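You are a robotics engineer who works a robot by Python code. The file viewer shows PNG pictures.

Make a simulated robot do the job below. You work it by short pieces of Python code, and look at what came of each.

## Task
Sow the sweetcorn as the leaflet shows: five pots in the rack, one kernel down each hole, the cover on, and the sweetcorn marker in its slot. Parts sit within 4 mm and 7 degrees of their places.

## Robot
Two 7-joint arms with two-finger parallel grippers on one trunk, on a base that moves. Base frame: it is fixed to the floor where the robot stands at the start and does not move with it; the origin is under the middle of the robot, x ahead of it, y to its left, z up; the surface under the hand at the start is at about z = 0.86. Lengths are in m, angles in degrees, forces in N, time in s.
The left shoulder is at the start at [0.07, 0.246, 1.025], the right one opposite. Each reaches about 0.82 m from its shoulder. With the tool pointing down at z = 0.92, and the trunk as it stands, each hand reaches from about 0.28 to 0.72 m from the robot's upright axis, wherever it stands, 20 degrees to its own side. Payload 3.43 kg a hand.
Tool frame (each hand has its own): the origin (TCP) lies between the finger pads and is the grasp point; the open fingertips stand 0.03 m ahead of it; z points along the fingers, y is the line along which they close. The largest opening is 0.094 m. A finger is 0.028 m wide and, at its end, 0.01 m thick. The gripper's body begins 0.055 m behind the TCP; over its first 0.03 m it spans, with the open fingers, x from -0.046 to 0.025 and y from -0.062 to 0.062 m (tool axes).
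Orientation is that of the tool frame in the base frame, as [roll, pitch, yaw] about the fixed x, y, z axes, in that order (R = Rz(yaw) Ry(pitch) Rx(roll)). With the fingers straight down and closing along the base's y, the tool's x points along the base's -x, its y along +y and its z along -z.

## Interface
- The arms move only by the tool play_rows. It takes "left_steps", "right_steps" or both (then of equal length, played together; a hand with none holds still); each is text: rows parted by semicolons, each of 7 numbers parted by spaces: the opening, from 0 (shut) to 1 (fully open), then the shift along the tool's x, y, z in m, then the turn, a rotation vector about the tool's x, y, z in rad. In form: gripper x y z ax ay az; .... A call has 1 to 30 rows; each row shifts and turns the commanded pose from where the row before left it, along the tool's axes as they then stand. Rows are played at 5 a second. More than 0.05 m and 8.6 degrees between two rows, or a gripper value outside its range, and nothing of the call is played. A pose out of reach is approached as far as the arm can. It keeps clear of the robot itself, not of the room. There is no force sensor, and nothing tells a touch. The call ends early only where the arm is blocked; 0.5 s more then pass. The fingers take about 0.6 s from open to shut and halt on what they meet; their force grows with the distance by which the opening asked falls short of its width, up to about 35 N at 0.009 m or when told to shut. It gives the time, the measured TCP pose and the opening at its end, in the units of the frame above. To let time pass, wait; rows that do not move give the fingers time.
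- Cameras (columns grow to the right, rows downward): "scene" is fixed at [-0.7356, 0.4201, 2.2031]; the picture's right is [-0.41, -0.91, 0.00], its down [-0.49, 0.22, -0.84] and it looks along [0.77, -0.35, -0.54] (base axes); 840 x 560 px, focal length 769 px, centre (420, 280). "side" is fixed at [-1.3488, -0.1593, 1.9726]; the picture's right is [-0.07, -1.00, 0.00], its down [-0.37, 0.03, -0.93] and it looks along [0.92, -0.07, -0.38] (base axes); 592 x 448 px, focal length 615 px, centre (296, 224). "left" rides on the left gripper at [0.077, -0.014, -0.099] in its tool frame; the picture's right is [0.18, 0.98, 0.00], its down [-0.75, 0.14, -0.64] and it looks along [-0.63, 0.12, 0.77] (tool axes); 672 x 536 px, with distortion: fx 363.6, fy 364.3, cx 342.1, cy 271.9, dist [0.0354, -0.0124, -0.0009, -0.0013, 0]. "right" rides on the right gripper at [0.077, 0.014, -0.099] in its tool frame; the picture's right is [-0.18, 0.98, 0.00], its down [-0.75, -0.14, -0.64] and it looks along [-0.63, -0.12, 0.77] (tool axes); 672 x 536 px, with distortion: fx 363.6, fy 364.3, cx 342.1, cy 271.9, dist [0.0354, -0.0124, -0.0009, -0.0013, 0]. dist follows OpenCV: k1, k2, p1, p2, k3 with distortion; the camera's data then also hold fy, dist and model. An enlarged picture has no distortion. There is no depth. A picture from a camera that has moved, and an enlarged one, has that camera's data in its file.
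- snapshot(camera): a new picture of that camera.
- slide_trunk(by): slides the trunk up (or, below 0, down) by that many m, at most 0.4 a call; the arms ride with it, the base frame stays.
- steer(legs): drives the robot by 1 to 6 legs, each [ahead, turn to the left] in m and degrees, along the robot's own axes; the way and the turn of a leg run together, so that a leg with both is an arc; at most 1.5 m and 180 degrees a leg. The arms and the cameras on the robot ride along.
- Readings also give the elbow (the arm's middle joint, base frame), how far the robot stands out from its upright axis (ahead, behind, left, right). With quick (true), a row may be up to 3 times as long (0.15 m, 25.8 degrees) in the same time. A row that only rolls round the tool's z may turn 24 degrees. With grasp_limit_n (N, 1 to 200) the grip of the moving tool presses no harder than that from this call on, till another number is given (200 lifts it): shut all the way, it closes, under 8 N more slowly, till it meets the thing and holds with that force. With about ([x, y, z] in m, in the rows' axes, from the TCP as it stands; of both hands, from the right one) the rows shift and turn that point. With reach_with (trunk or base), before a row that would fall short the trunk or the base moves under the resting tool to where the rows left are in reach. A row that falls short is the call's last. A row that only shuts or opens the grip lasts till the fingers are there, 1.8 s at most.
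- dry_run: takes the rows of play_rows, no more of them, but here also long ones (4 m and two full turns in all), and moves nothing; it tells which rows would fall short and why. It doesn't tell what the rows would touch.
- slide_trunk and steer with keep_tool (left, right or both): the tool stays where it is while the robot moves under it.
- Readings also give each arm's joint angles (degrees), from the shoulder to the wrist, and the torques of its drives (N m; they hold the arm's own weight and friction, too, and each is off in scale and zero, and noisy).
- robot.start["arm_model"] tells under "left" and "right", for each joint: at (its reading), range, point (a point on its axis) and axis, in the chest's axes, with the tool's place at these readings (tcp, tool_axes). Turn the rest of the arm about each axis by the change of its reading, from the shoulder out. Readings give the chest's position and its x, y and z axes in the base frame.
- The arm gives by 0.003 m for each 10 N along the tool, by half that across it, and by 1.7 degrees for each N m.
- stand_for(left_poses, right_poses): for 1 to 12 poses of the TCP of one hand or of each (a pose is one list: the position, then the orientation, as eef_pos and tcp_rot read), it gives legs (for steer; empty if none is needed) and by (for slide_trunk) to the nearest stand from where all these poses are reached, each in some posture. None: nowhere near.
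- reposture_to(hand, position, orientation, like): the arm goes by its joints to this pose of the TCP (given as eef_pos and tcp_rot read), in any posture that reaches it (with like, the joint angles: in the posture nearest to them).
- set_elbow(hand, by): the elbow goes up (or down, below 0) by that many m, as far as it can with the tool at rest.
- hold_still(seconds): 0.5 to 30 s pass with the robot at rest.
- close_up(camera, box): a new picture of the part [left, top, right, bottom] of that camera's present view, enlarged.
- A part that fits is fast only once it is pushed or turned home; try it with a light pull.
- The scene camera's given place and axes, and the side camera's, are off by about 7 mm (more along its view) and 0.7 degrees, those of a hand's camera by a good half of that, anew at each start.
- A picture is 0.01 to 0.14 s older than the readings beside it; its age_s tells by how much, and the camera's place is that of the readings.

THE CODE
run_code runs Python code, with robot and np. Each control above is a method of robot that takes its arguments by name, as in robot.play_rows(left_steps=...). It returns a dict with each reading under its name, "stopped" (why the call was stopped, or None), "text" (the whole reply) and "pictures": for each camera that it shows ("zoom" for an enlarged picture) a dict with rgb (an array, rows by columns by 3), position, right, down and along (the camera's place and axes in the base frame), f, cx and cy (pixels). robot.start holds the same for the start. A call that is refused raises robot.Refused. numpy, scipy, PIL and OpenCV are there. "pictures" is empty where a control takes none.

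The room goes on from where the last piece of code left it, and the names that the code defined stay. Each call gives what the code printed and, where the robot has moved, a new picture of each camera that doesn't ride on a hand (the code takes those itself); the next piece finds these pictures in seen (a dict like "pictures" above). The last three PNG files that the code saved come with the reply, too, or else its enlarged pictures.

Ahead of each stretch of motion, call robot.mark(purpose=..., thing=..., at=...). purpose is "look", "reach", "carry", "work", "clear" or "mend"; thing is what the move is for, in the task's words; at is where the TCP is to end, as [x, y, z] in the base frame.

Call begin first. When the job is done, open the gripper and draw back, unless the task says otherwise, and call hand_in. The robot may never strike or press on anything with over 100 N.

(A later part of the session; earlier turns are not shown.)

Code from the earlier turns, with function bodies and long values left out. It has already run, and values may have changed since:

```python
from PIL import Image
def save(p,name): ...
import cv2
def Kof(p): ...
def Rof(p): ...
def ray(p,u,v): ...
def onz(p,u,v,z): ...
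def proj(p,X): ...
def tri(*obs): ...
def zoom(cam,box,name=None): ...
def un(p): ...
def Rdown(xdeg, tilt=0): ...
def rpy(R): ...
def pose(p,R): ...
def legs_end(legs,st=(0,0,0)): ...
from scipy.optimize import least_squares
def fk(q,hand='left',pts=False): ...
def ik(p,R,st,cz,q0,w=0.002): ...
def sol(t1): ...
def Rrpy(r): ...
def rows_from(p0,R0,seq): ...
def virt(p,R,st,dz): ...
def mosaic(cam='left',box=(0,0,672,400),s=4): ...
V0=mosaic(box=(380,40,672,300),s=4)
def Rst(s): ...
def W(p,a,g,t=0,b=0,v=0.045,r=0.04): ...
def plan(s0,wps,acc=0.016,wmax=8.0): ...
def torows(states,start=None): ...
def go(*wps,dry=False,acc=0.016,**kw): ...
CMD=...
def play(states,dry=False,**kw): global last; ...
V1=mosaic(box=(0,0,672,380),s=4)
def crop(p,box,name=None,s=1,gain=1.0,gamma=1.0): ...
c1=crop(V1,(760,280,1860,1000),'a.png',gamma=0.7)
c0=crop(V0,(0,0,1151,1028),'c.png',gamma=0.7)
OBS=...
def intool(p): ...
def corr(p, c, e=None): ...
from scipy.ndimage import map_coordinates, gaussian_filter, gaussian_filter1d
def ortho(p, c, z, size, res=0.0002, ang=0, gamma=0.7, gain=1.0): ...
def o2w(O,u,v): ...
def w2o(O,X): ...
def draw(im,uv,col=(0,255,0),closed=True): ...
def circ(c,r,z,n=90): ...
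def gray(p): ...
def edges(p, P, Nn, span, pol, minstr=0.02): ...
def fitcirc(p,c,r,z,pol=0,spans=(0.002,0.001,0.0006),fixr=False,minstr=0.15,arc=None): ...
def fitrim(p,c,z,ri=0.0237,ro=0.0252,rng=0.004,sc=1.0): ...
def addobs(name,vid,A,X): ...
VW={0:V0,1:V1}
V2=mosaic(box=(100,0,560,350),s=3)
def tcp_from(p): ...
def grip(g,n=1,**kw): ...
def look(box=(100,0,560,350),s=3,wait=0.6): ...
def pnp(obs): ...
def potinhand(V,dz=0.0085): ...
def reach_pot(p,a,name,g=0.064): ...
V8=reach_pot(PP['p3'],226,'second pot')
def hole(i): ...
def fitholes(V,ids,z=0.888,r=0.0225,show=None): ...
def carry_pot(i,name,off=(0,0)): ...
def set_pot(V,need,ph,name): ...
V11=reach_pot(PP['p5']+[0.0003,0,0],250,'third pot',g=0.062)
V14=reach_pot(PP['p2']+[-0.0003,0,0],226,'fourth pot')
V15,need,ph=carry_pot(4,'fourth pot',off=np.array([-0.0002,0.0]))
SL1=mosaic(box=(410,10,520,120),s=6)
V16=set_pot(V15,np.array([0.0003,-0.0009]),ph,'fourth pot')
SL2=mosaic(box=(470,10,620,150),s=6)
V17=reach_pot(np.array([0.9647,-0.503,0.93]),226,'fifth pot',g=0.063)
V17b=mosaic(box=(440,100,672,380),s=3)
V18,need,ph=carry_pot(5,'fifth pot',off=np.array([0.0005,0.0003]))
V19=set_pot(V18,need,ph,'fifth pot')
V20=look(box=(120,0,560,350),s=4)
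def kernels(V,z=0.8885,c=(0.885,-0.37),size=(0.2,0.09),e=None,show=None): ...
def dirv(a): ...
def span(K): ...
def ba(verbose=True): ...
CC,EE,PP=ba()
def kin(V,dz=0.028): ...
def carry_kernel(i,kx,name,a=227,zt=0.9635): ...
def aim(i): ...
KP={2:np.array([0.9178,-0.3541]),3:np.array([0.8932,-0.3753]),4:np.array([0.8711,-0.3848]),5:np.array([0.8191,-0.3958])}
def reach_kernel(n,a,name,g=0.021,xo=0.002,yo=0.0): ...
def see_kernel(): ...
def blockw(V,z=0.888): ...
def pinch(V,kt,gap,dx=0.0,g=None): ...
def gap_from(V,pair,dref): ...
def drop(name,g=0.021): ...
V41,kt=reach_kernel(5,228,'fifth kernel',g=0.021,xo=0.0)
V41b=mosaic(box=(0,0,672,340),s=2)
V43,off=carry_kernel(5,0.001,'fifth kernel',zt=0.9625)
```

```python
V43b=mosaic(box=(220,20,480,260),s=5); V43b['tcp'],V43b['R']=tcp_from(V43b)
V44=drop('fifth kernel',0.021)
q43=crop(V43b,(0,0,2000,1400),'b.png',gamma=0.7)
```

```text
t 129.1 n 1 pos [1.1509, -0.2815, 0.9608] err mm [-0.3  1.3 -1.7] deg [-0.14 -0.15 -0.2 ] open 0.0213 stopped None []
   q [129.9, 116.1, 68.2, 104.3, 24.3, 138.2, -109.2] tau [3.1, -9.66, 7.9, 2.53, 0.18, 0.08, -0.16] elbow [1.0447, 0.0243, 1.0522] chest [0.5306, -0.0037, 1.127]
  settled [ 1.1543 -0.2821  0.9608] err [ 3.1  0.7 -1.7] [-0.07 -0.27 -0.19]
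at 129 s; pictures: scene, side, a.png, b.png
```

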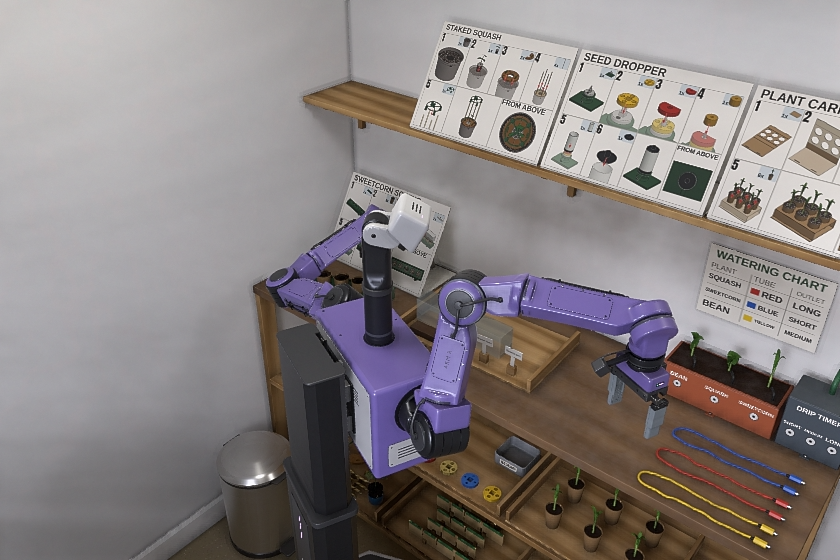

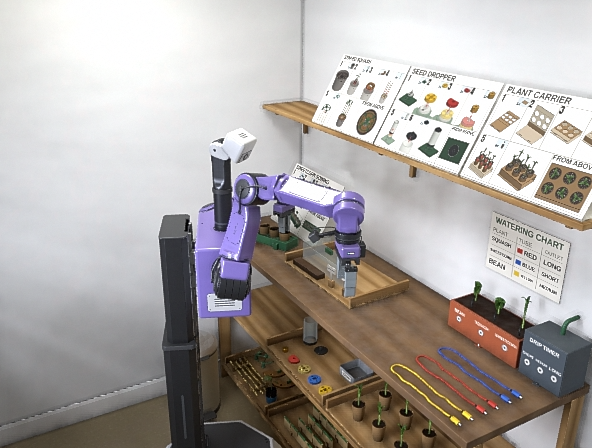

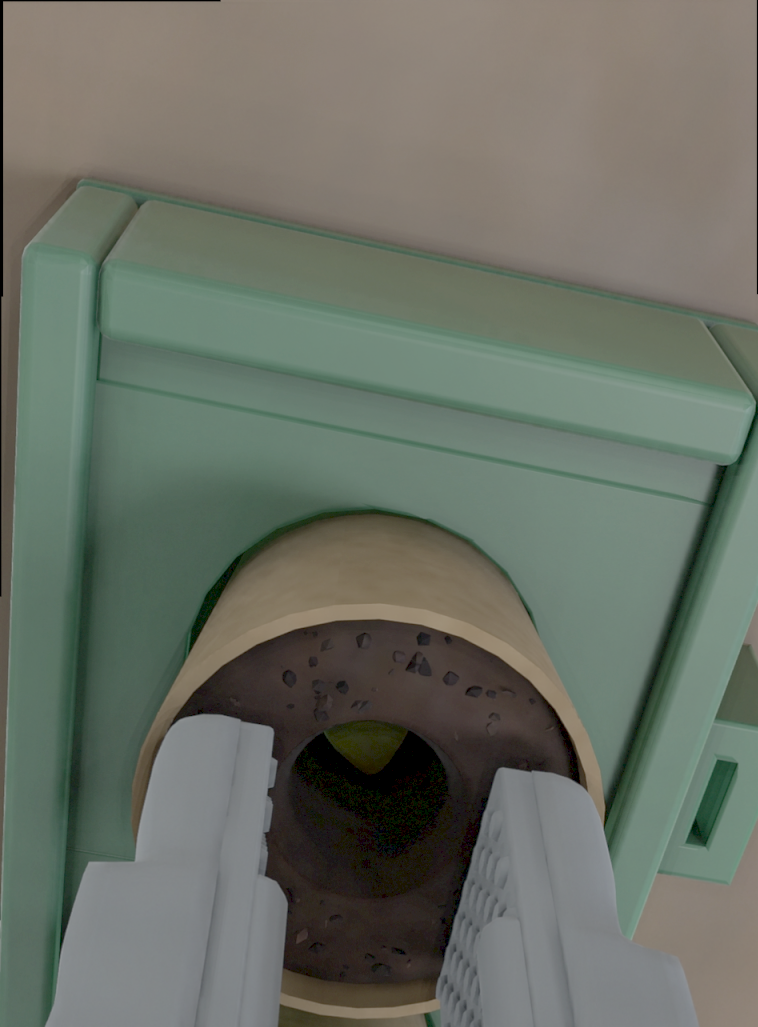

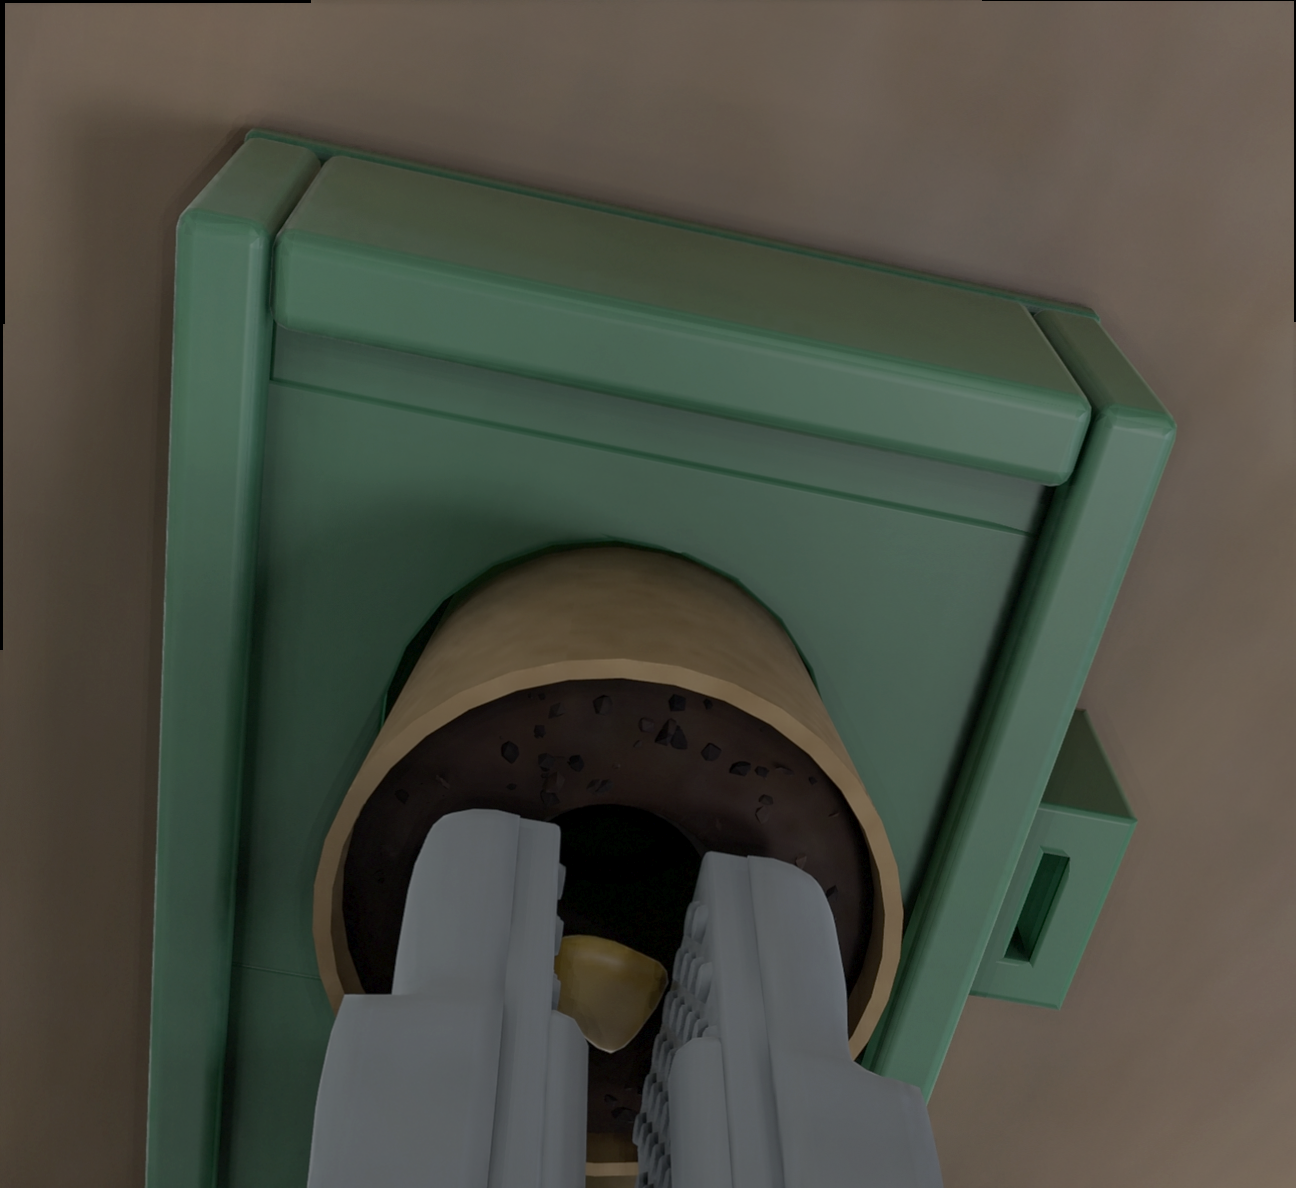

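```python
OBS.update({
 's45b':[(15,V15,320,256),(16,V16,286,340),(43,V43b,234,965)],'s45f':[(15,V15,746,345),(16,V16,806,443)],
 'seb':[(18,V18,331,259),(19,V19,288,333),(43,V43b,272,379)],'sef':[(18,V18,753,347),(19,V19,806,441),(43,V43b,1031,534)],
 'sbR':[(15,SL1,476,231),(16,SL2,352,348),(18,V18,812,513),(19,V19,868,626),(43,V43b,1137,821)],'sbL':[(15,SL1,347,557),(16,SL2,172,733),(43,V43b,1060,1008)],
 'sl1':[(15,SL1,343,287),(16,SL2,183,414),(43,V43b,1043,853)],'sl2':[(15,SL1,378,294),(16,SL2,227,424),(43,V43b,1069,858)],
 'sl3':[(15,SL1,277,467),(16,SL2,91,629),(43,V43b,1004,958)],'sl4':[(15,SL1,311,475),(16,SL2,132,637),(43,V43b,1032,963)],
 'wf':[(18,V18,830,288),(19,V19,908,375),(43,V43b,1174,428)],'wb':[(18,V18,281,172),(19,V19,221,228),(43,V43b,179,220)],
 'bb':[(18,V18,316,122),(19,V19,275,158),(43,V43b,249,129)]})
A=corr(V41,CC); addobs('k5',41,corr(VW.setdefault(41,V41),CC),np.array([0.8184,-0.3975,0.89]))
q41=crop(V41,(0,0,2000,1400),s=0.8); OBS['rL'].append((41,q41,849,404))
VSIG={v:(0.001,0.002) for v in range(100)}
CC2,EE2,PP2=ba()
```

```text
fing [-1.3  0.7]  fing [-0.6  0.1]  fing [1.7 0.2]  fing [-2.1  1.1]  fing [1.4 1.7]  fing [ 0.2 -0.6]  fing [ 0.5 -6.9]  fing [-0. -0.]  fing [ 0.6 -1.1]  fing [-2.1  2.4]  fing [-0.1  1.1]  fing [ 1.9 -0.6]  fing [-1.  -1.9]
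cost 24.64164377375544 c [ 0.4018 -1.8836 -4.7026] [-0.1821 -0.0485 -0.2879] sd [0.3728 0.5055 0.7667] [0.1412 0.1303 0.0852] fw [0.0139 0.001  0.03  ]
view 0 [ 0.3 -0.5  0.3] [-0.08 -0.06 -0.04]
view 1 [ 0.9  0.4 -0.5] [-0.   -0.03  0.04]
view 2 [-0.6 -0.9 -0.5] [-0.04  0.03  0.02]
view 8 [ 0.  -0.1 -0.1] [-0.  0. -0.]
view 11 [-1.2  0.7  0.4] [0.02 0.02 0.02]
view 14 [ 0.1 -0.4 -0.2] [-0.01 -0.   -0.01]
view 15 [-0.1 -0.4 -0.1] [-0.01  0.    0.01]
view 16 [0.1 0.4 0.1] [ 0.01 -0.01  0.01]
view 18 [-0.4 -0.2 -0.4] [-0.01  0.    0.04]
view 19 [ 1.9  0.3 -0.2] [ 0.02 -0.05 -0.01]
view 20 [ 0.  -0.3 -0.1] [-0.01  0.   -0.  ]
view 21 [ 0.7  0.5 -0.3] [ 0.01 -0.01  0.01]
view 22 [-0.7 -0.2  0.4] [-0.    0.01 -0.  ]
view 41 [0.3 0.8 0.6] [ 0.03 -0.02 -0.  ]
view 43 [-1.2 -0.2  0.7] [-0.02  0.07 -0.05]
mL [ 0.6846 -0.4731  0.9505] [0.5 0.8 1.1]
mR [ 0.6377 -0.4986  0.9494] [0.5 0.7 1.1]
rL [ 0.7679 -0.4285  0.9489] [0.6 0.8 1.2]
rR [ 0.7212 -0.4538  0.9504] [0.6 0.8 1.2]
k5 [ 0.8189 -0.3964  0.8903] [0.9 1.  1.6]
k4 [ 0.871  -0.3855  0.8893] [1.1 1.1 1.7]
p5 [ 0.6665 -0.5363  0.931 ] [0.5 0.7 1.1]
hs [ 0.6495 -0.4848  0.8938] [0.6 0.8 1.4]
hsb [ 0.6494 -0.485   0.8665] [0.6 0.8 1.6]
hr [ 0.7287 -0.4423  0.894 ] [0.7 0.9 1.5]
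hrb [ 0.7286 -0.4422  0.8667] [0.7 0.9 1.6]
to [ 0.5768 -0.4922  0.9013] [0.6 0.8 1.4]
ti [ 0.5862 -0.4877  0.9031] [0.6 0.8 1.4]
p2 [ 0.8945 -0.5429  0.9316] [1.1 0.8 1.5]
p4 [ 0.7349 -0.6024  0.9312] [0.7 0.7 1.6]
p3 [ 0.8286 -0.6248  0.9311] [1.  0.7 1.4]
k1 [ 0.9379 -0.3419  0.8892] [1.6 0.8 3.2]
k2 [ 0.9175 -0.3543  0.8891] [1.3 0.7 3.2]
k3 [ 0.8926 -0.3756  0.8893] [0.9 0.7 3.2]
s45b [ 1.1988 -0.2858  0.8924] [1.2 0.9 2.7]
s45f [ 1.1479 -0.2379  0.8921] [0.7 1.8 3.5]
seb [ 1.1562 -0.3305  0.8961] [1.5 0.8 5. ]
sef [ 1.1065 -0.282   0.8924] [0.7 1.6 3.9]
sbR [ 1.1094 -0.246   0.8865] [0.7 1.4 2.6]
sbL [ 1.1257 -0.2281  0.8857] [0.6 1.7 2.7]
sl1 [ 1.1193 -0.2477  0.8863] [0.6 1.4 2.7]
sl2 [ 1.1171 -0.2458  0.8866] [0.6 1.4 2.7]
sl3 [ 1.1283 -0.2381  0.8865] [0.6 1.5 2.7]
sl4 [ 1.1261 -0.236   0.8862] [0.6 1.6 2.7]
wf [ 1.0925 -0.2858  0.8976] [0.8 1.5 3.8]
wb [ 1.1538 -0.3441  0.9005] [1.6 0.6 5.3]
bb [ 1.1522 -0.3451  0.8691] [1.9 0.7 8. ]
at 129 s; pictures: none, as the robot has not moved
```

```python
CC=CC2; EE=EE2; PP=PP2
kc=np.array([0.8562,-0.4583]); c=CMD['s'].copy()
robot.mark(purpose='reach',thing='cover',at=[float(kc[0]),float(kc[1]),0.971])
go(W([c[0],c[1],1.012],c[3],c[6],r=0.035),W([kc[0],kc[1],1.012],205.9,0.045))
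V45=look(box=(150,0,540,345),s=4); crop(V45,(0,0,2000,1400),'a.png',gamma=0.7,s=0.8)
A45=corr(V45,CC); O=ortho(A45,kc,0.8667,(0.26,0.12),res=0.0002,ang=205.9); save(O,'b.png')
```

```text
t 132.3 n 12 pos [0.8553, -0.4573, 1.0114] err mm [-0.9  1.  -0.6] deg [-0.22  0.    0.  ] open 0.0448 stopped None []
   q [129.2, 64.2, 56.9, 109.7, 72.4, 106.0, -60.0] tau [10.82, -4.46, 8.35, -1.14, 0.16, -0.03, -0.09] elbow [1.0375, -0.1737, 1.2086] chest [0.5306, -0.0037, 1.127]
  settled [ 0.8562 -0.457   1.0124] err [0.  1.3 0.4] [-0.16 -0.07  0.09]
at 132 s; pictures: scene, side, a.png, b.png
```

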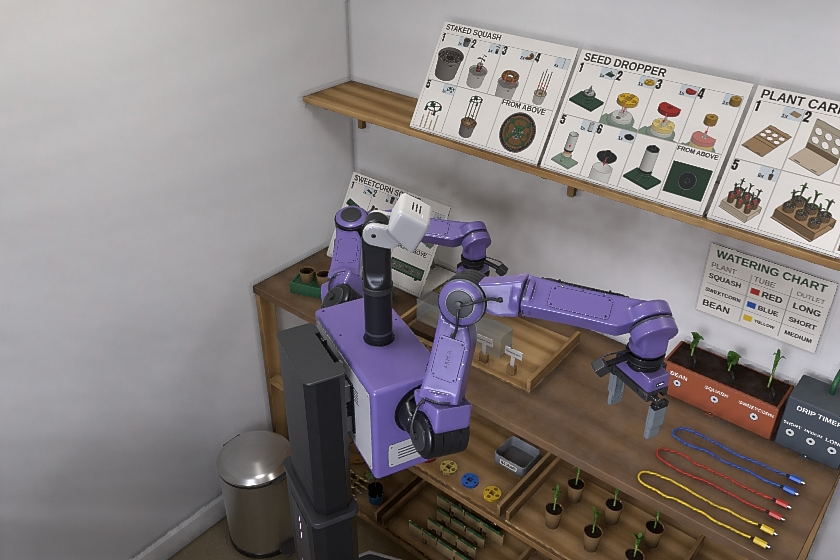

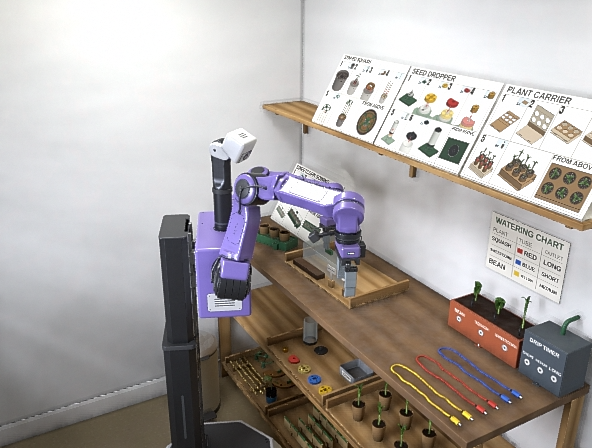

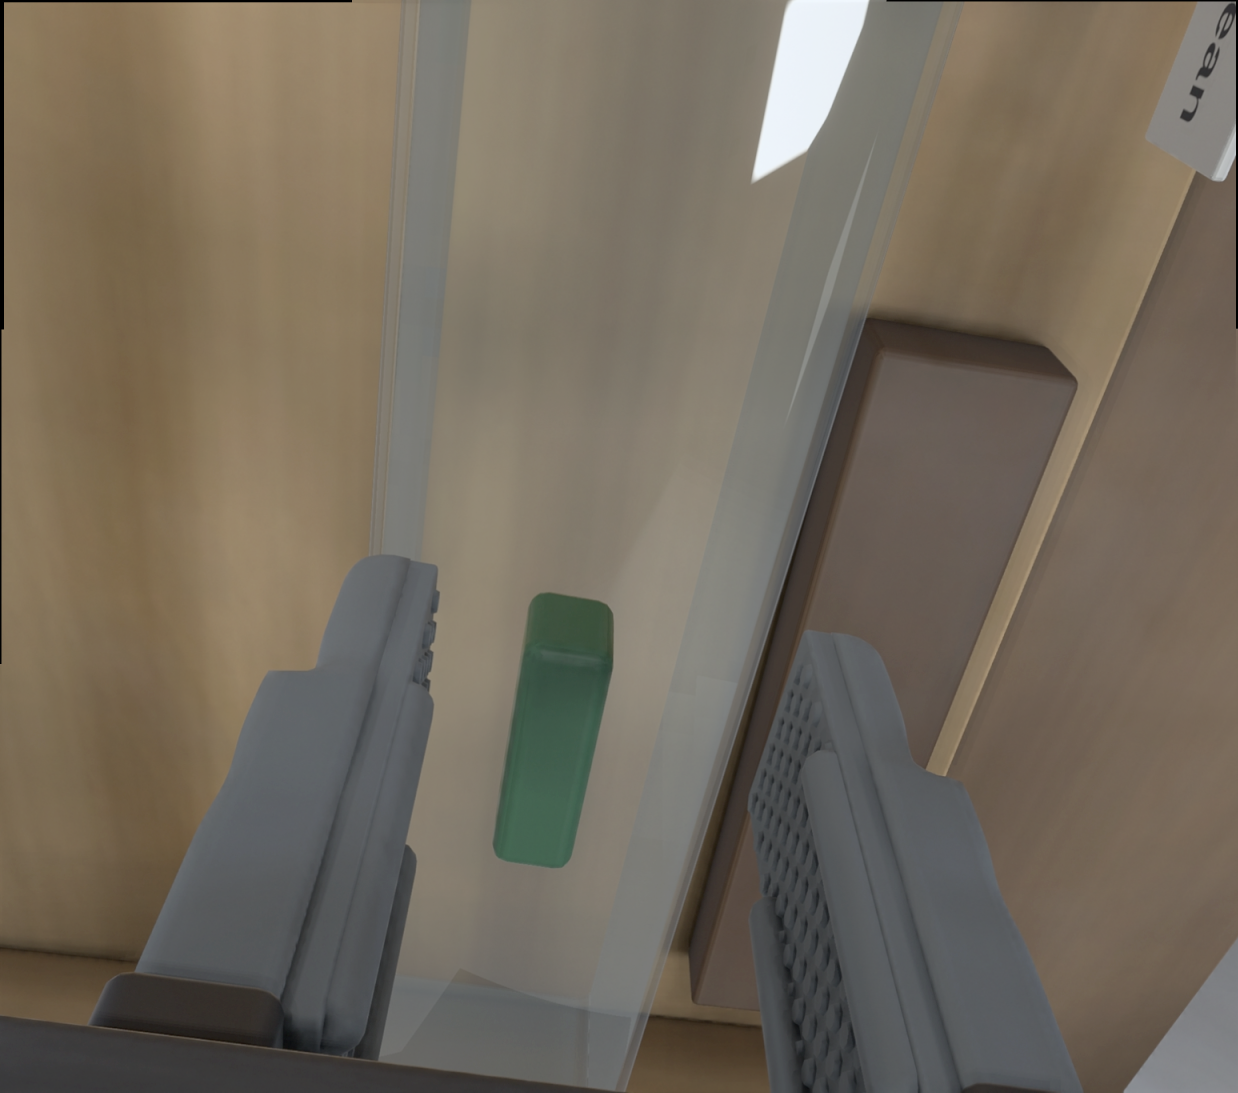

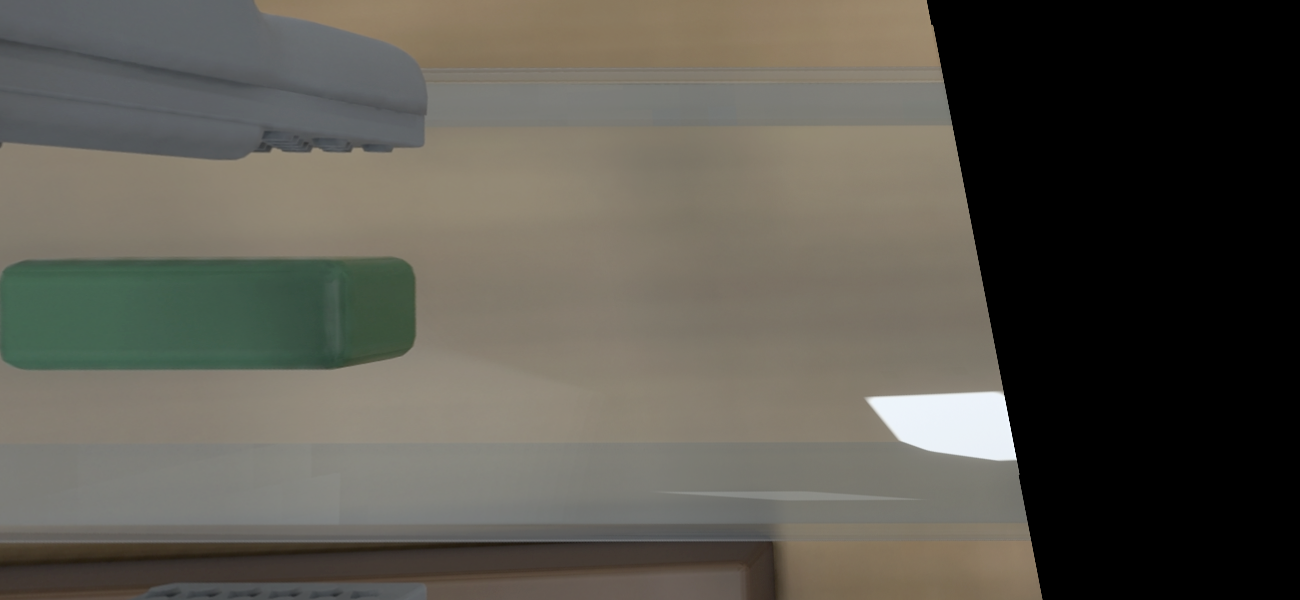

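```python
ZT=0.8667; ex=dirv(206.05); ey=dirv(296.05)
def cv_(p): d=np.array(p)[:2]-kc; return np.array([d@ex,d@ey]).round(4)
q45=crop(A45,(0,0,2000,1400),s=0.8); A1=corr(V1,CC,EE[1]); cc1=corr(c1,CC,EE[1]); cc0=corr(c0,CC,EE[0])
print('far inner bottom',cv_(onz(q45,430,987,ZT)),cv_(onz(q45,587,1010,ZT)))
print('near outer bottom',cv_(onz(cc1,520,372,ZT)),cv_(onz(cc1,610,388,ZT)),cv_(onz(cc0,380,540,ZT)))
c20=crop(corr(V20,CC,EE[20]),(0,0,2000,1400),s=0.7); print('far v20',cv_(onz(c20,135,510,ZT)),cv_(onz(c20,200,530,ZT)),cv_(onz(c20,290,548,ZT)))
for zk in (0.955,0.957,0.959): print(zk,'knob far',cv_(onz(q45,533,865,zk-0.001)),'near top',cv_(onz(q45,568,655,zk-0.001)),'sides',cv_(onz(q45,510,760,zk-0.002)),cv_(onz(q45,594,760,zk-0.002)))
print('near bottom',cv_(onz(q45,570,596,0.938)))
def boxedges(c,l,w,z0,z1,a):
    e1=dirv(a);e2=dirv(a+90); P=[np.r_[np.array(c)+sx*l/2*e1+sy*w/2*e2,z] for z in (z0,z1) for sx,sy in ((1,1),(1,-1),(-1,-1),(-1,1))]
    return [(P[i],P[j]) for i,j in ((0,1),(1,2),(2,3),(3,0),(4,5),(5,6),(6,7),(7,4),(0,4),(1,5),(2,6),(3,7))]
def drawE(q,E,col=(255,0,0)):
    for a,b in E:
        X=a+(b-a)*np.linspace(0,1,30)[:,None]; ok=((X-q['position'])@q['along'])>0.02
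        if ok.sum()>1: draw(q['rgb'],np.clip(proj(q,X[ok]),-3000,5000),col,closed=False)
kc2=kc+0.0033*ey
E=boxedges(kc2,0.3064,0.0664,ZT,0.9375,206.05)+boxedges(kc2,0.044,0.015,0.9375,0.957,206.05)
for V,e,nm,bx,sc in ((V0,EE[0],'a.png',(330,380,1151,720),1.5),(V45,None,'b.png',(400,400,1200,1380),1),(V41b,EE[41],'c.png',(0,0,700,680),1.3)):
    q=crop(corr(V,CC,e),bx,s=sc,gamma=0.7); drawE(q,E); save(q,nm)
```

```text
far inner bottom [-0.185   0.0202] [-0.1859 -0.0288]
near outer bottom [0.1542 0.0151] [ 0.1543 -0.0054] [0.1534 0.0134]
far v20 [-0.1784  0.0354] [-0.1804  0.0206] [-0.1804 -0.0005]
0.955 knob far [-0.056   0.0021] near top [-0.0122  0.0029] sides [-0.0346  0.0092] [-0.0318 -0.0047]
0.957 knob far [-0.0543  0.0022] near top [-0.011  0.003] sides [-0.0331  0.0092] [-0.0305 -0.0045]
0.959 knob far [-0.0526  0.0023] near top [-0.0099  0.0032] sides [-0.0317  0.0093] [-0.0291 -0.0043]
near bottom [-0.0104  0.0034]
at 132 s; pictures: a.png, b.png, c.png
```

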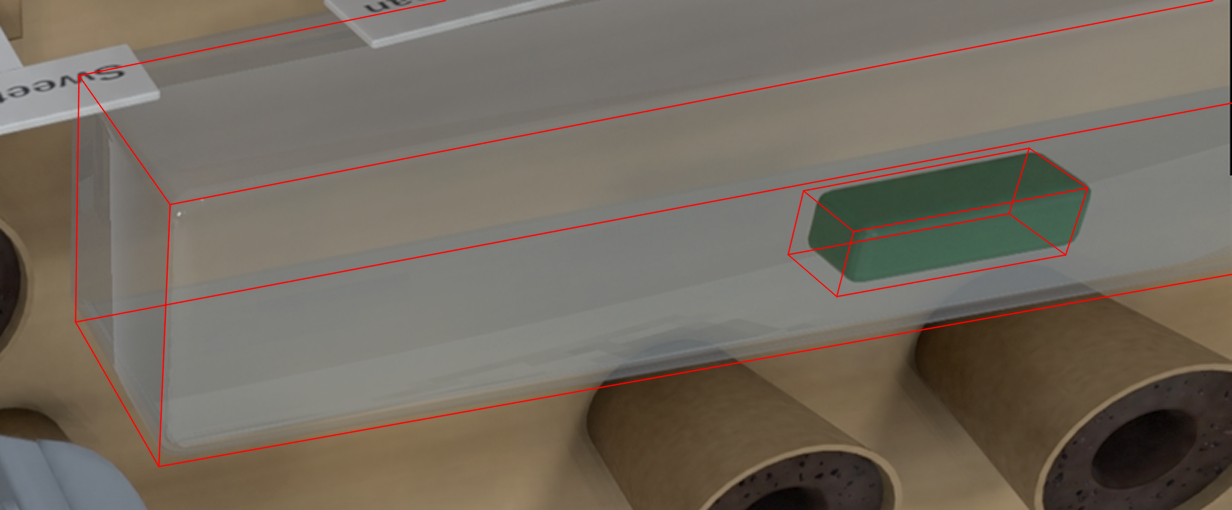

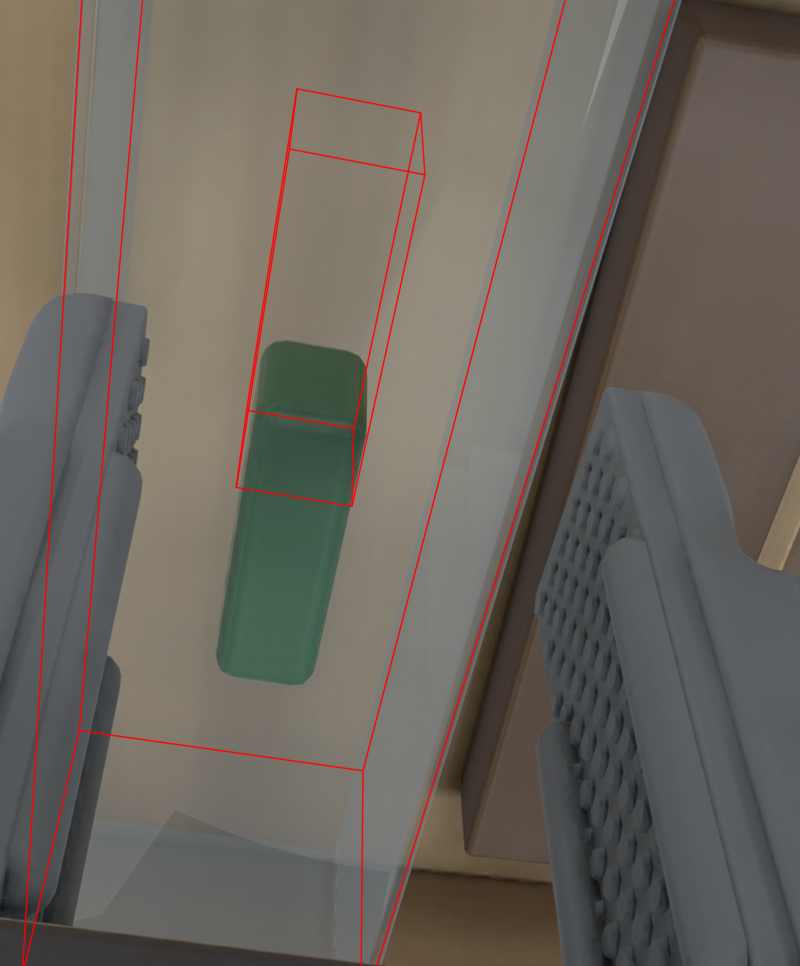

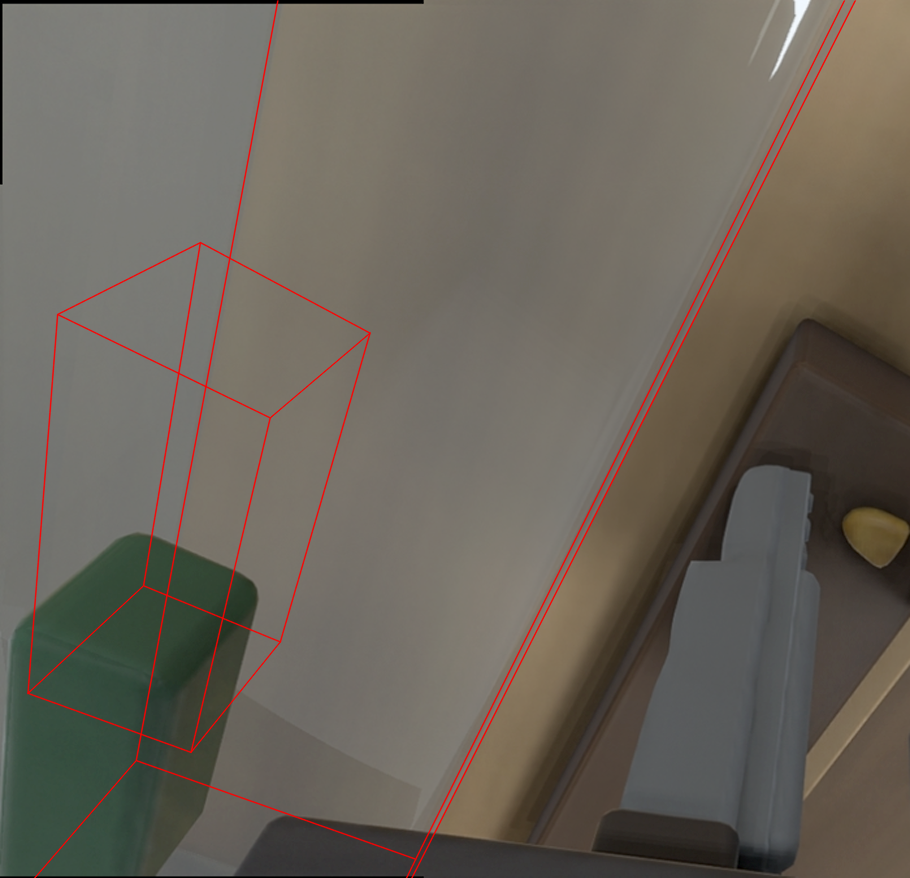

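```python
print('V3 corner',cv_(onz(corr(V2,CC),775,710,ZT)))
print('V8 t=31 corner',cv_(onz(corr(V8,CC),1036,508,ZT)),cv_(onz(corr(V8,CC),700,812,ZT)))
print('V11 t=45 end edge',cv_(onz(corr(V11,CC),2,400,ZT)),cv_(onz(corr(V11,CC),84,470,ZT)))
print('V14 t=58 edge',cv_(onz(corr(V14,CC),1040,181,ZT)),cv_(onz(corr(V14,CC),580,702,ZT)))
print('V17 t=69 far corner',cv_(onz(corr(V17,CC),484,791,ZT)))
print('V17b knob far end',cv_(onz(corr(V17b,CC),378,620,0.938)))
z1=zoom('side',[290,235,388,309],'a.png'); z2=zoom('scene',[412,275,552,368],'b.png')
```

```text
V3 corner [0.1194 0.0285]
V8 t=31 corner [0.1208 0.0356] [0.018  0.0367]
V11 t=45 end edge [0.1232 0.0321] [0.1238 0.0142]
V14 t=58 edge [0.0661 0.0357] [-0.0634  0.0353]
V17 t=69 far corner [-0.179   0.0355]
V17b knob far end [-0.052   0.0006]
at 132 s; pictures: a.png, b.png
```

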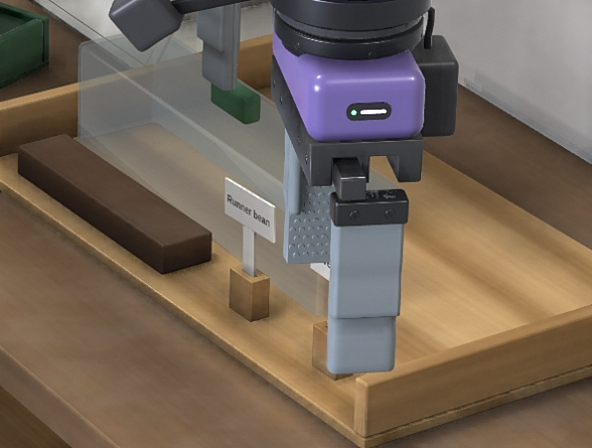

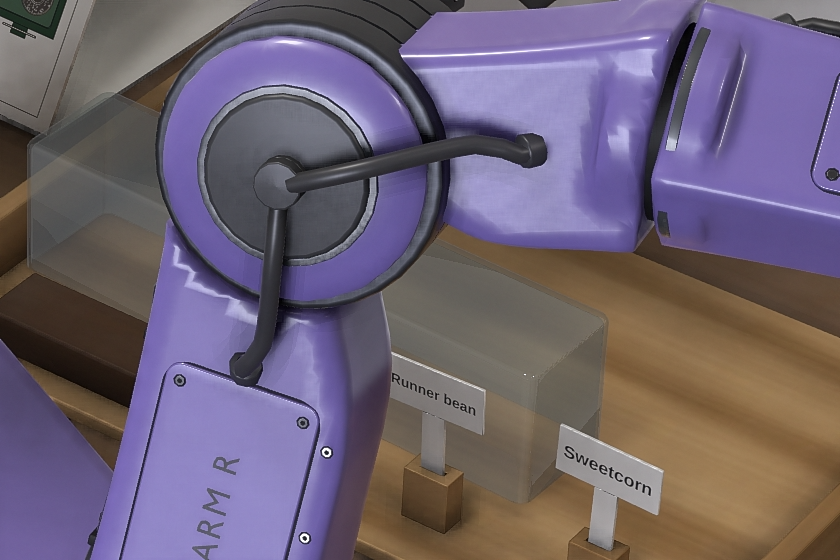

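```python
kc3=kc-0.0312*ex+0.0026*ey; t=kc3-np.array([0,0.0006])
robot.mark(purpose='reach',thing='cover',at=[float(t[0]),float(t[1]),0.973])
go(W([t[0],t[1],1.003],206.0,0.034,r=0.014),W([t[0],t[1],0.973],206.0,0.034,v=0.014),acc=0.012)
V46=look(box=(170,0,540,345),s=4); crop(V46,(0,0,2000,1400),'a.png',gamma=0.7,s=0.8)
def knobmask(V):
    im=gaussian_filter(V['rgb'].astype(np.float32),(1,1,0)); s=(im[...,1]-im[...,0])/(im[...,1]+im[...,0]+8)
    m=cv2.morphologyEx((s>0.11).astype(np.uint8),cv2.MORPH_OPEN,np.ones((5,5))); return m
def knobpts(V,near):
    m=knobmask(V); cs,_=cv2.findContours(m,cv2.RETR_EXTERNAL,cv2.CHAIN_APPROX_NONE); cn=max(cs,key=cv2.contourArea)[:,0,:].astype(float)
    h,w=m.shape; ok=(cn[:,0]>8)&(cn[:,0]<w-8)&(cn[:,1]>8)&(cn[:,1]<h-8); cn=cn[ok]; return cn[np.linspace(0,len(cn)-1,120).astype(int)]
from scipy.spatial import ConvexHull
sph=np.random.RandomState(0).randn(400,3); sph/=np.linalg.norm(sph,axis=1)[:,None]
def rbox(c,a,l,w,z0,z1,r):
    e1=np.r_[dirv(a),0];e2=np.r_[dirv(a+90),0]
    C=np.array([np.r_[c,0]+sx*(l/2-r)*e1+sy*(w/2-r)*e2+[0,0,z] for z in (z0+r,z1-r) for sx in (1,-1) for sy in (1,-1)])
    return (C[:,None,:]+r*sph[None]).reshape(-1,3)
def sil_res(A,X,pts):
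    eq=ConvexHull(proj(A,X)).equations; d=np.linalg.norm(X.mean(0)-A['position'])
    return (pts@eq[:,:2].T+eq[:,2]).max(1)*d/A['f']*1000
KV=[(corr(V0,CC,EE[0]),knobpts(V0,0)),(A45,knobpts(V45,0)),(corr(V46,CC),knobpts(V46,0)),(corr(V41b,CC,EE[41]),knobpts(V41b,0)),(corr(V17b,CC),knobpts(V17b,0))]
def f(x):
    r=[]
    for i,(A,pts) in enumerate(KV):
        e=x[9+3*i:12+3*i]; c=(x[7:9] if i==0 else x[:2])+e[:2]
        r+=list(sil_res(A,rbox(c,206.05,x[2],x[3],x[4]+e[2],x[5]+e[2],x[6]),pts)/0.15/3)+list(e/0.0008)
    return np.array(r)
s=least_squares(f,np.r_[kc3,0.044,0.014,0.937,0.957,0.002,kc2,np.zeros(15)],x_scale=0.001,diff_step=None,loss='soft_l1',f_scale=0.5)
xk=s.x; print(xk[:9],cv_(xk[:2]),cv_(xk[7:9]),(xk[9:].reshape(-1,3)*1000).round(1),s.cost)
kt=V46['R'].T@(np.r_[xk[:2]+xk[15:17],xk[4]+xk[17]]-V46['tcp']); print('knob base centre in tool',kt)
```

```text
t 133.8 n 5 pos [0.8847, -0.4469, 0.9733] err mm [-0.7  0.6  0.3] deg [-0.18  0.14 -0.1 ] open 0.034 stopped None []
   q [127.6, 70.1, 53.3, 111.7, 69.0, 102.1, -61.4] tau [9.92, -5.42, 8.07, -0.42, 0.17, -0.03, -0.09] elbow [1.048, -0.1563, 1.187] chest [0.5306, -0.0037, 1.127]
  settled [ 0.8875 -0.4488  0.9735] err [ 2.2 -1.3  0.5] [-0.22 -0.02 -0.  ]
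[ 0.8836 -0.4499  0.0422  0.0123  0.9446  0.9643  0.0026  0.8503 -0.457 ] [-0.0283  0.0045] [ 0.0047 -0.0038] [[-0.   0.   3.2]
 [-2.2  0.3  1.3]
 [-0.2 -0.3 -0. ]
 [ 8.2  0.3 -8.7]
 [ 0.1 -0.3 -0.7]] 265.8629370133656
knob base centre in tool [0.0042 0.0007 0.029 ]
at 134 s; pictures: scene, side, a.png
```

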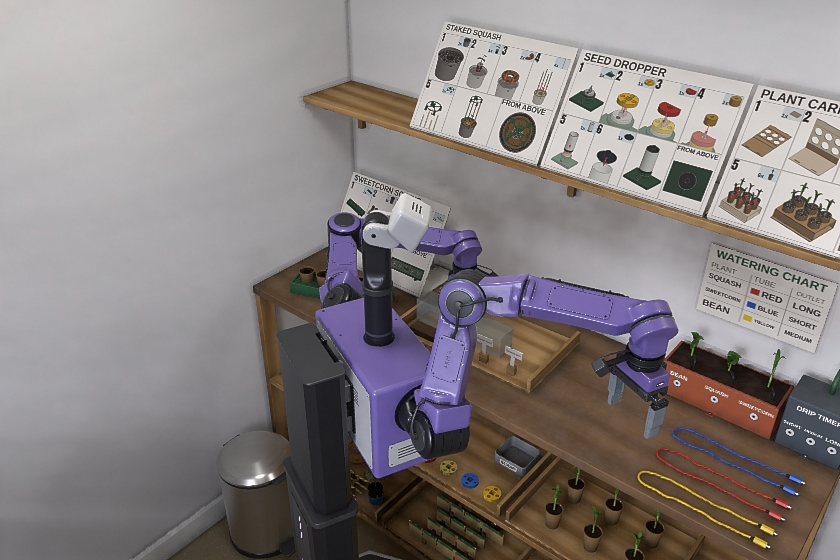

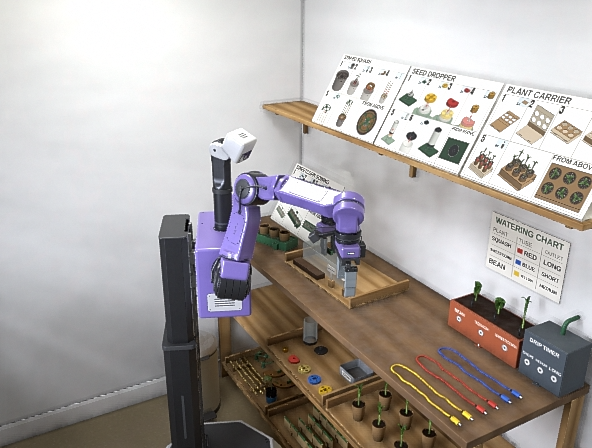

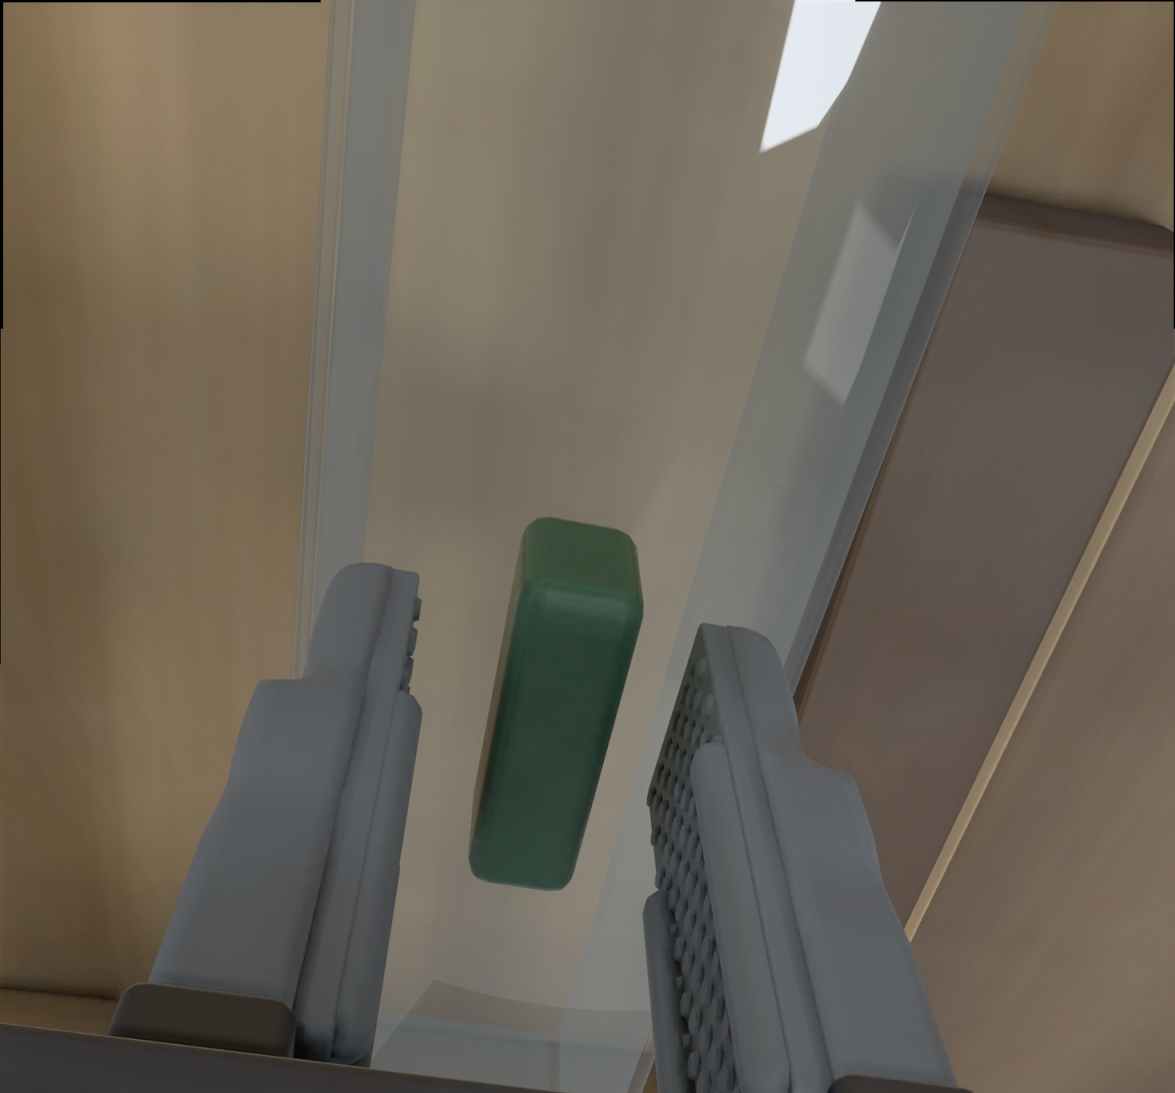

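```python
def knobpts(V,thr=0.035):
    im=gaussian_filter(V['rgb'].astype(np.float32),(1,1,0)); s=(im[...,1]-0.5*(im[...,0]+im[...,2]))/(im.sum(2)+8)
    m=cv2.morphologyEx(((s>thr)&(im[...,1]>im[...,0]*0.97)).astype(np.uint8),cv2.MORPH_OPEN,np.ones((5,5)))
    cs,_=cv2.findContours(m,cv2.RETR_EXTERNAL,cv2.CHAIN_APPROX_NONE); cn=max(cs,key=cv2.contourArea)[:,0,:].astype(float)
    h,w=m.shape; ok=(cn[:,0]>8)&(cn[:,0]<w-8)&(cn[:,1]>8)&(cn[:,1]<h-8); cn=cn[ok]; return cn[np.linspace(0,len(cn)-1,120).astype(int)]
KV=[(corr(V0,CC,EE[0]),knobpts(V0,0.07)),(A45,knobpts(V45,0.07)),(corr(V46,CC),knobpts(V46,0.07)),(corr(V41b,CC,EE[41]),knobpts(V41b,0.06)),(corr(V17b,CC),knobpts(V17b,0.07))]
def showK(x=None):
    tiles=[]
    for i,(A,pts) in enumerate(KV):
        im=(255*(A['rgb']/255.)**0.7).astype(np.uint8)
        for p in pts: cv2.circle(im,(int(p[0]),int(p[1])),1,(255,255,0),-1)
        if x is not None:
            e=x[9+3*i:12+3*i]; c=(x[7:9] if i==0 else x[:2])+e[:2]; uv=proj(A,rbox(c,206.05,x[2],x[3],x[4]+e[2],x[5]+e[2],x[6])); draw(im,uv[ConvexHull(uv).vertices],(255,0,0))
        x0,y0=np.maximum(pts.min(0)-25,0).astype(int); x1,y1=(pts.max(0)+25).astype(int); t=im[y0:y1,x0:x1]; T=np.zeros((520,max(t.shape[1],10),3),np.uint8); T[:min(520,t.shape[0])]=t[:520]; tiles.append(T)
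    Image.fromarray(np.hstack(tiles)).save('a.png')
s=least_squares(f,np.r_[kc3,0.044,0.014,0.937,0.957,0.002,kc2,np.zeros(15)],x_scale=0.001,loss='cauchy',f_scale=0.5)
xk=s.x; print(xk[:9],cv_(xk[:2]),cv_(xk[7:9]),(xk[9:].reshape(-1,3)*1000).round(1),s.cost); showK(xk)
kt=V46['R'].T@(np.r_[xk[:2]+xk[15:17],xk[4]+xk[17]]-V46['tcp']); print('knob base centre in tool',kt)
```

```text
[ 0.8821 -0.4492  0.043   0.0128  0.945   0.9638  0.0025  0.8531 -0.4577] [-0.0273  0.0032] [ 0.0026 -0.0019] [[ 0.  -0.   0.1]
 [-0.   0.   0.1]
 [ 1.8 -0.8 -0.8]
 [-0.2 -0.  -0. ]
 [ 1.3  0.2 -6.9]] 125.79006151246423
knob base centre in tool [0.0037 0.0007 0.0293]
at 134 s; pictures: a.png
```

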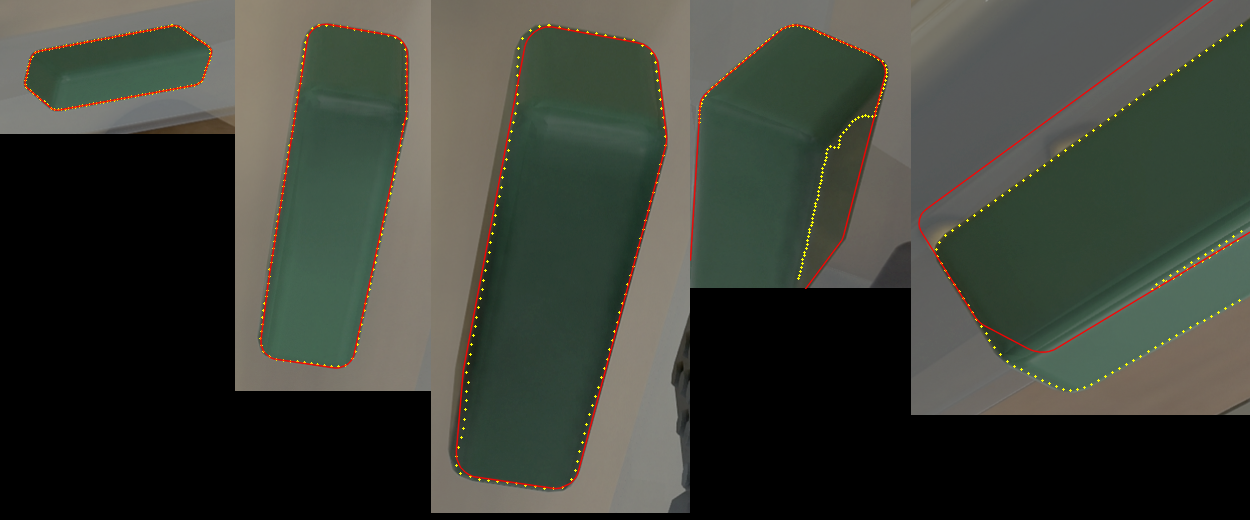

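```python
def clean(pts,fn): return pts[[fn(p-np.maximum(pts.min(0)-25,0)) for p in pts]]
KV0=KV
KV=[KV0[0],(KV0[1][0],clean(KV0[1][1],lambda p:not(p[0]<78-(p[1]-40)*0.14 and 30<p[1]<362))),
    (KV0[2][0],clean(KV0[2][1],lambda p:not(p[0]<105-(p[1]-40)*0.14 and 35<p[1]<480))),
    (KV0[3][0],clean(KV0[3][1],lambda p:not(p[0]>90 and p[1]>105))),
    (KV0[4][0],clean(KV0[4][1],lambda p:not(p[0]>220 and 200<p[1]<295 and p[1]<300-(p[0]-230)*0.55)))]
def f(x):
    r=[]
    for i,(A,pts) in enumerate(KV):
        e=x[9+3*i:12+3*i]; c=(x[7:9] if i==0 else x[:2])+e[:2]
        d=sil_res(A,rbox(c,206.05,x[2],x[3],x[4]+e[2],x[5]+e[2],x[6]),pts)/0.15/3
        r+=list(np.sign(d)*np.sqrt(2*(np.sqrt(1+d*d*4)-1))/2)+list(e/0.001)
    return np.array(r)
s=least_squares(f,np.r_[kc3,0.044,0.014,0.939,0.959,0.0025,kc2,np.zeros(15)],x_scale=0.001)
xk=s.x; print(xk[:9],cv_(xk[:2]),cv_(xk[7:9]),(xk[9:].reshape(-1,3)*1000).round(1),s.cost); showK(xk)
kt=V46['R'].T@(np.r_[xk[:2]+xk[15:17],xk[4]+xk[17]]-V46['tcp']); print('knob base centre in tool',kt)
```

```text
[ 0.8832 -0.45    0.0432  0.0132  0.9442  0.9635  0.0028  0.8542 -0.4581] [-0.0279  0.0044] [ 0.0017 -0.0011] [[-0.   0.  -0.6]
 [-0.7  1.   0. ]
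 [ 0.7 -0.3  0.1]
 [-0.5  0.9 -0.1]
 [ 0.5 -1.5  0.6]] 13.637841859196373
knob base centre in tool [0.0039 0.0003 0.0292]
at 134 s; pictures: a.png
```

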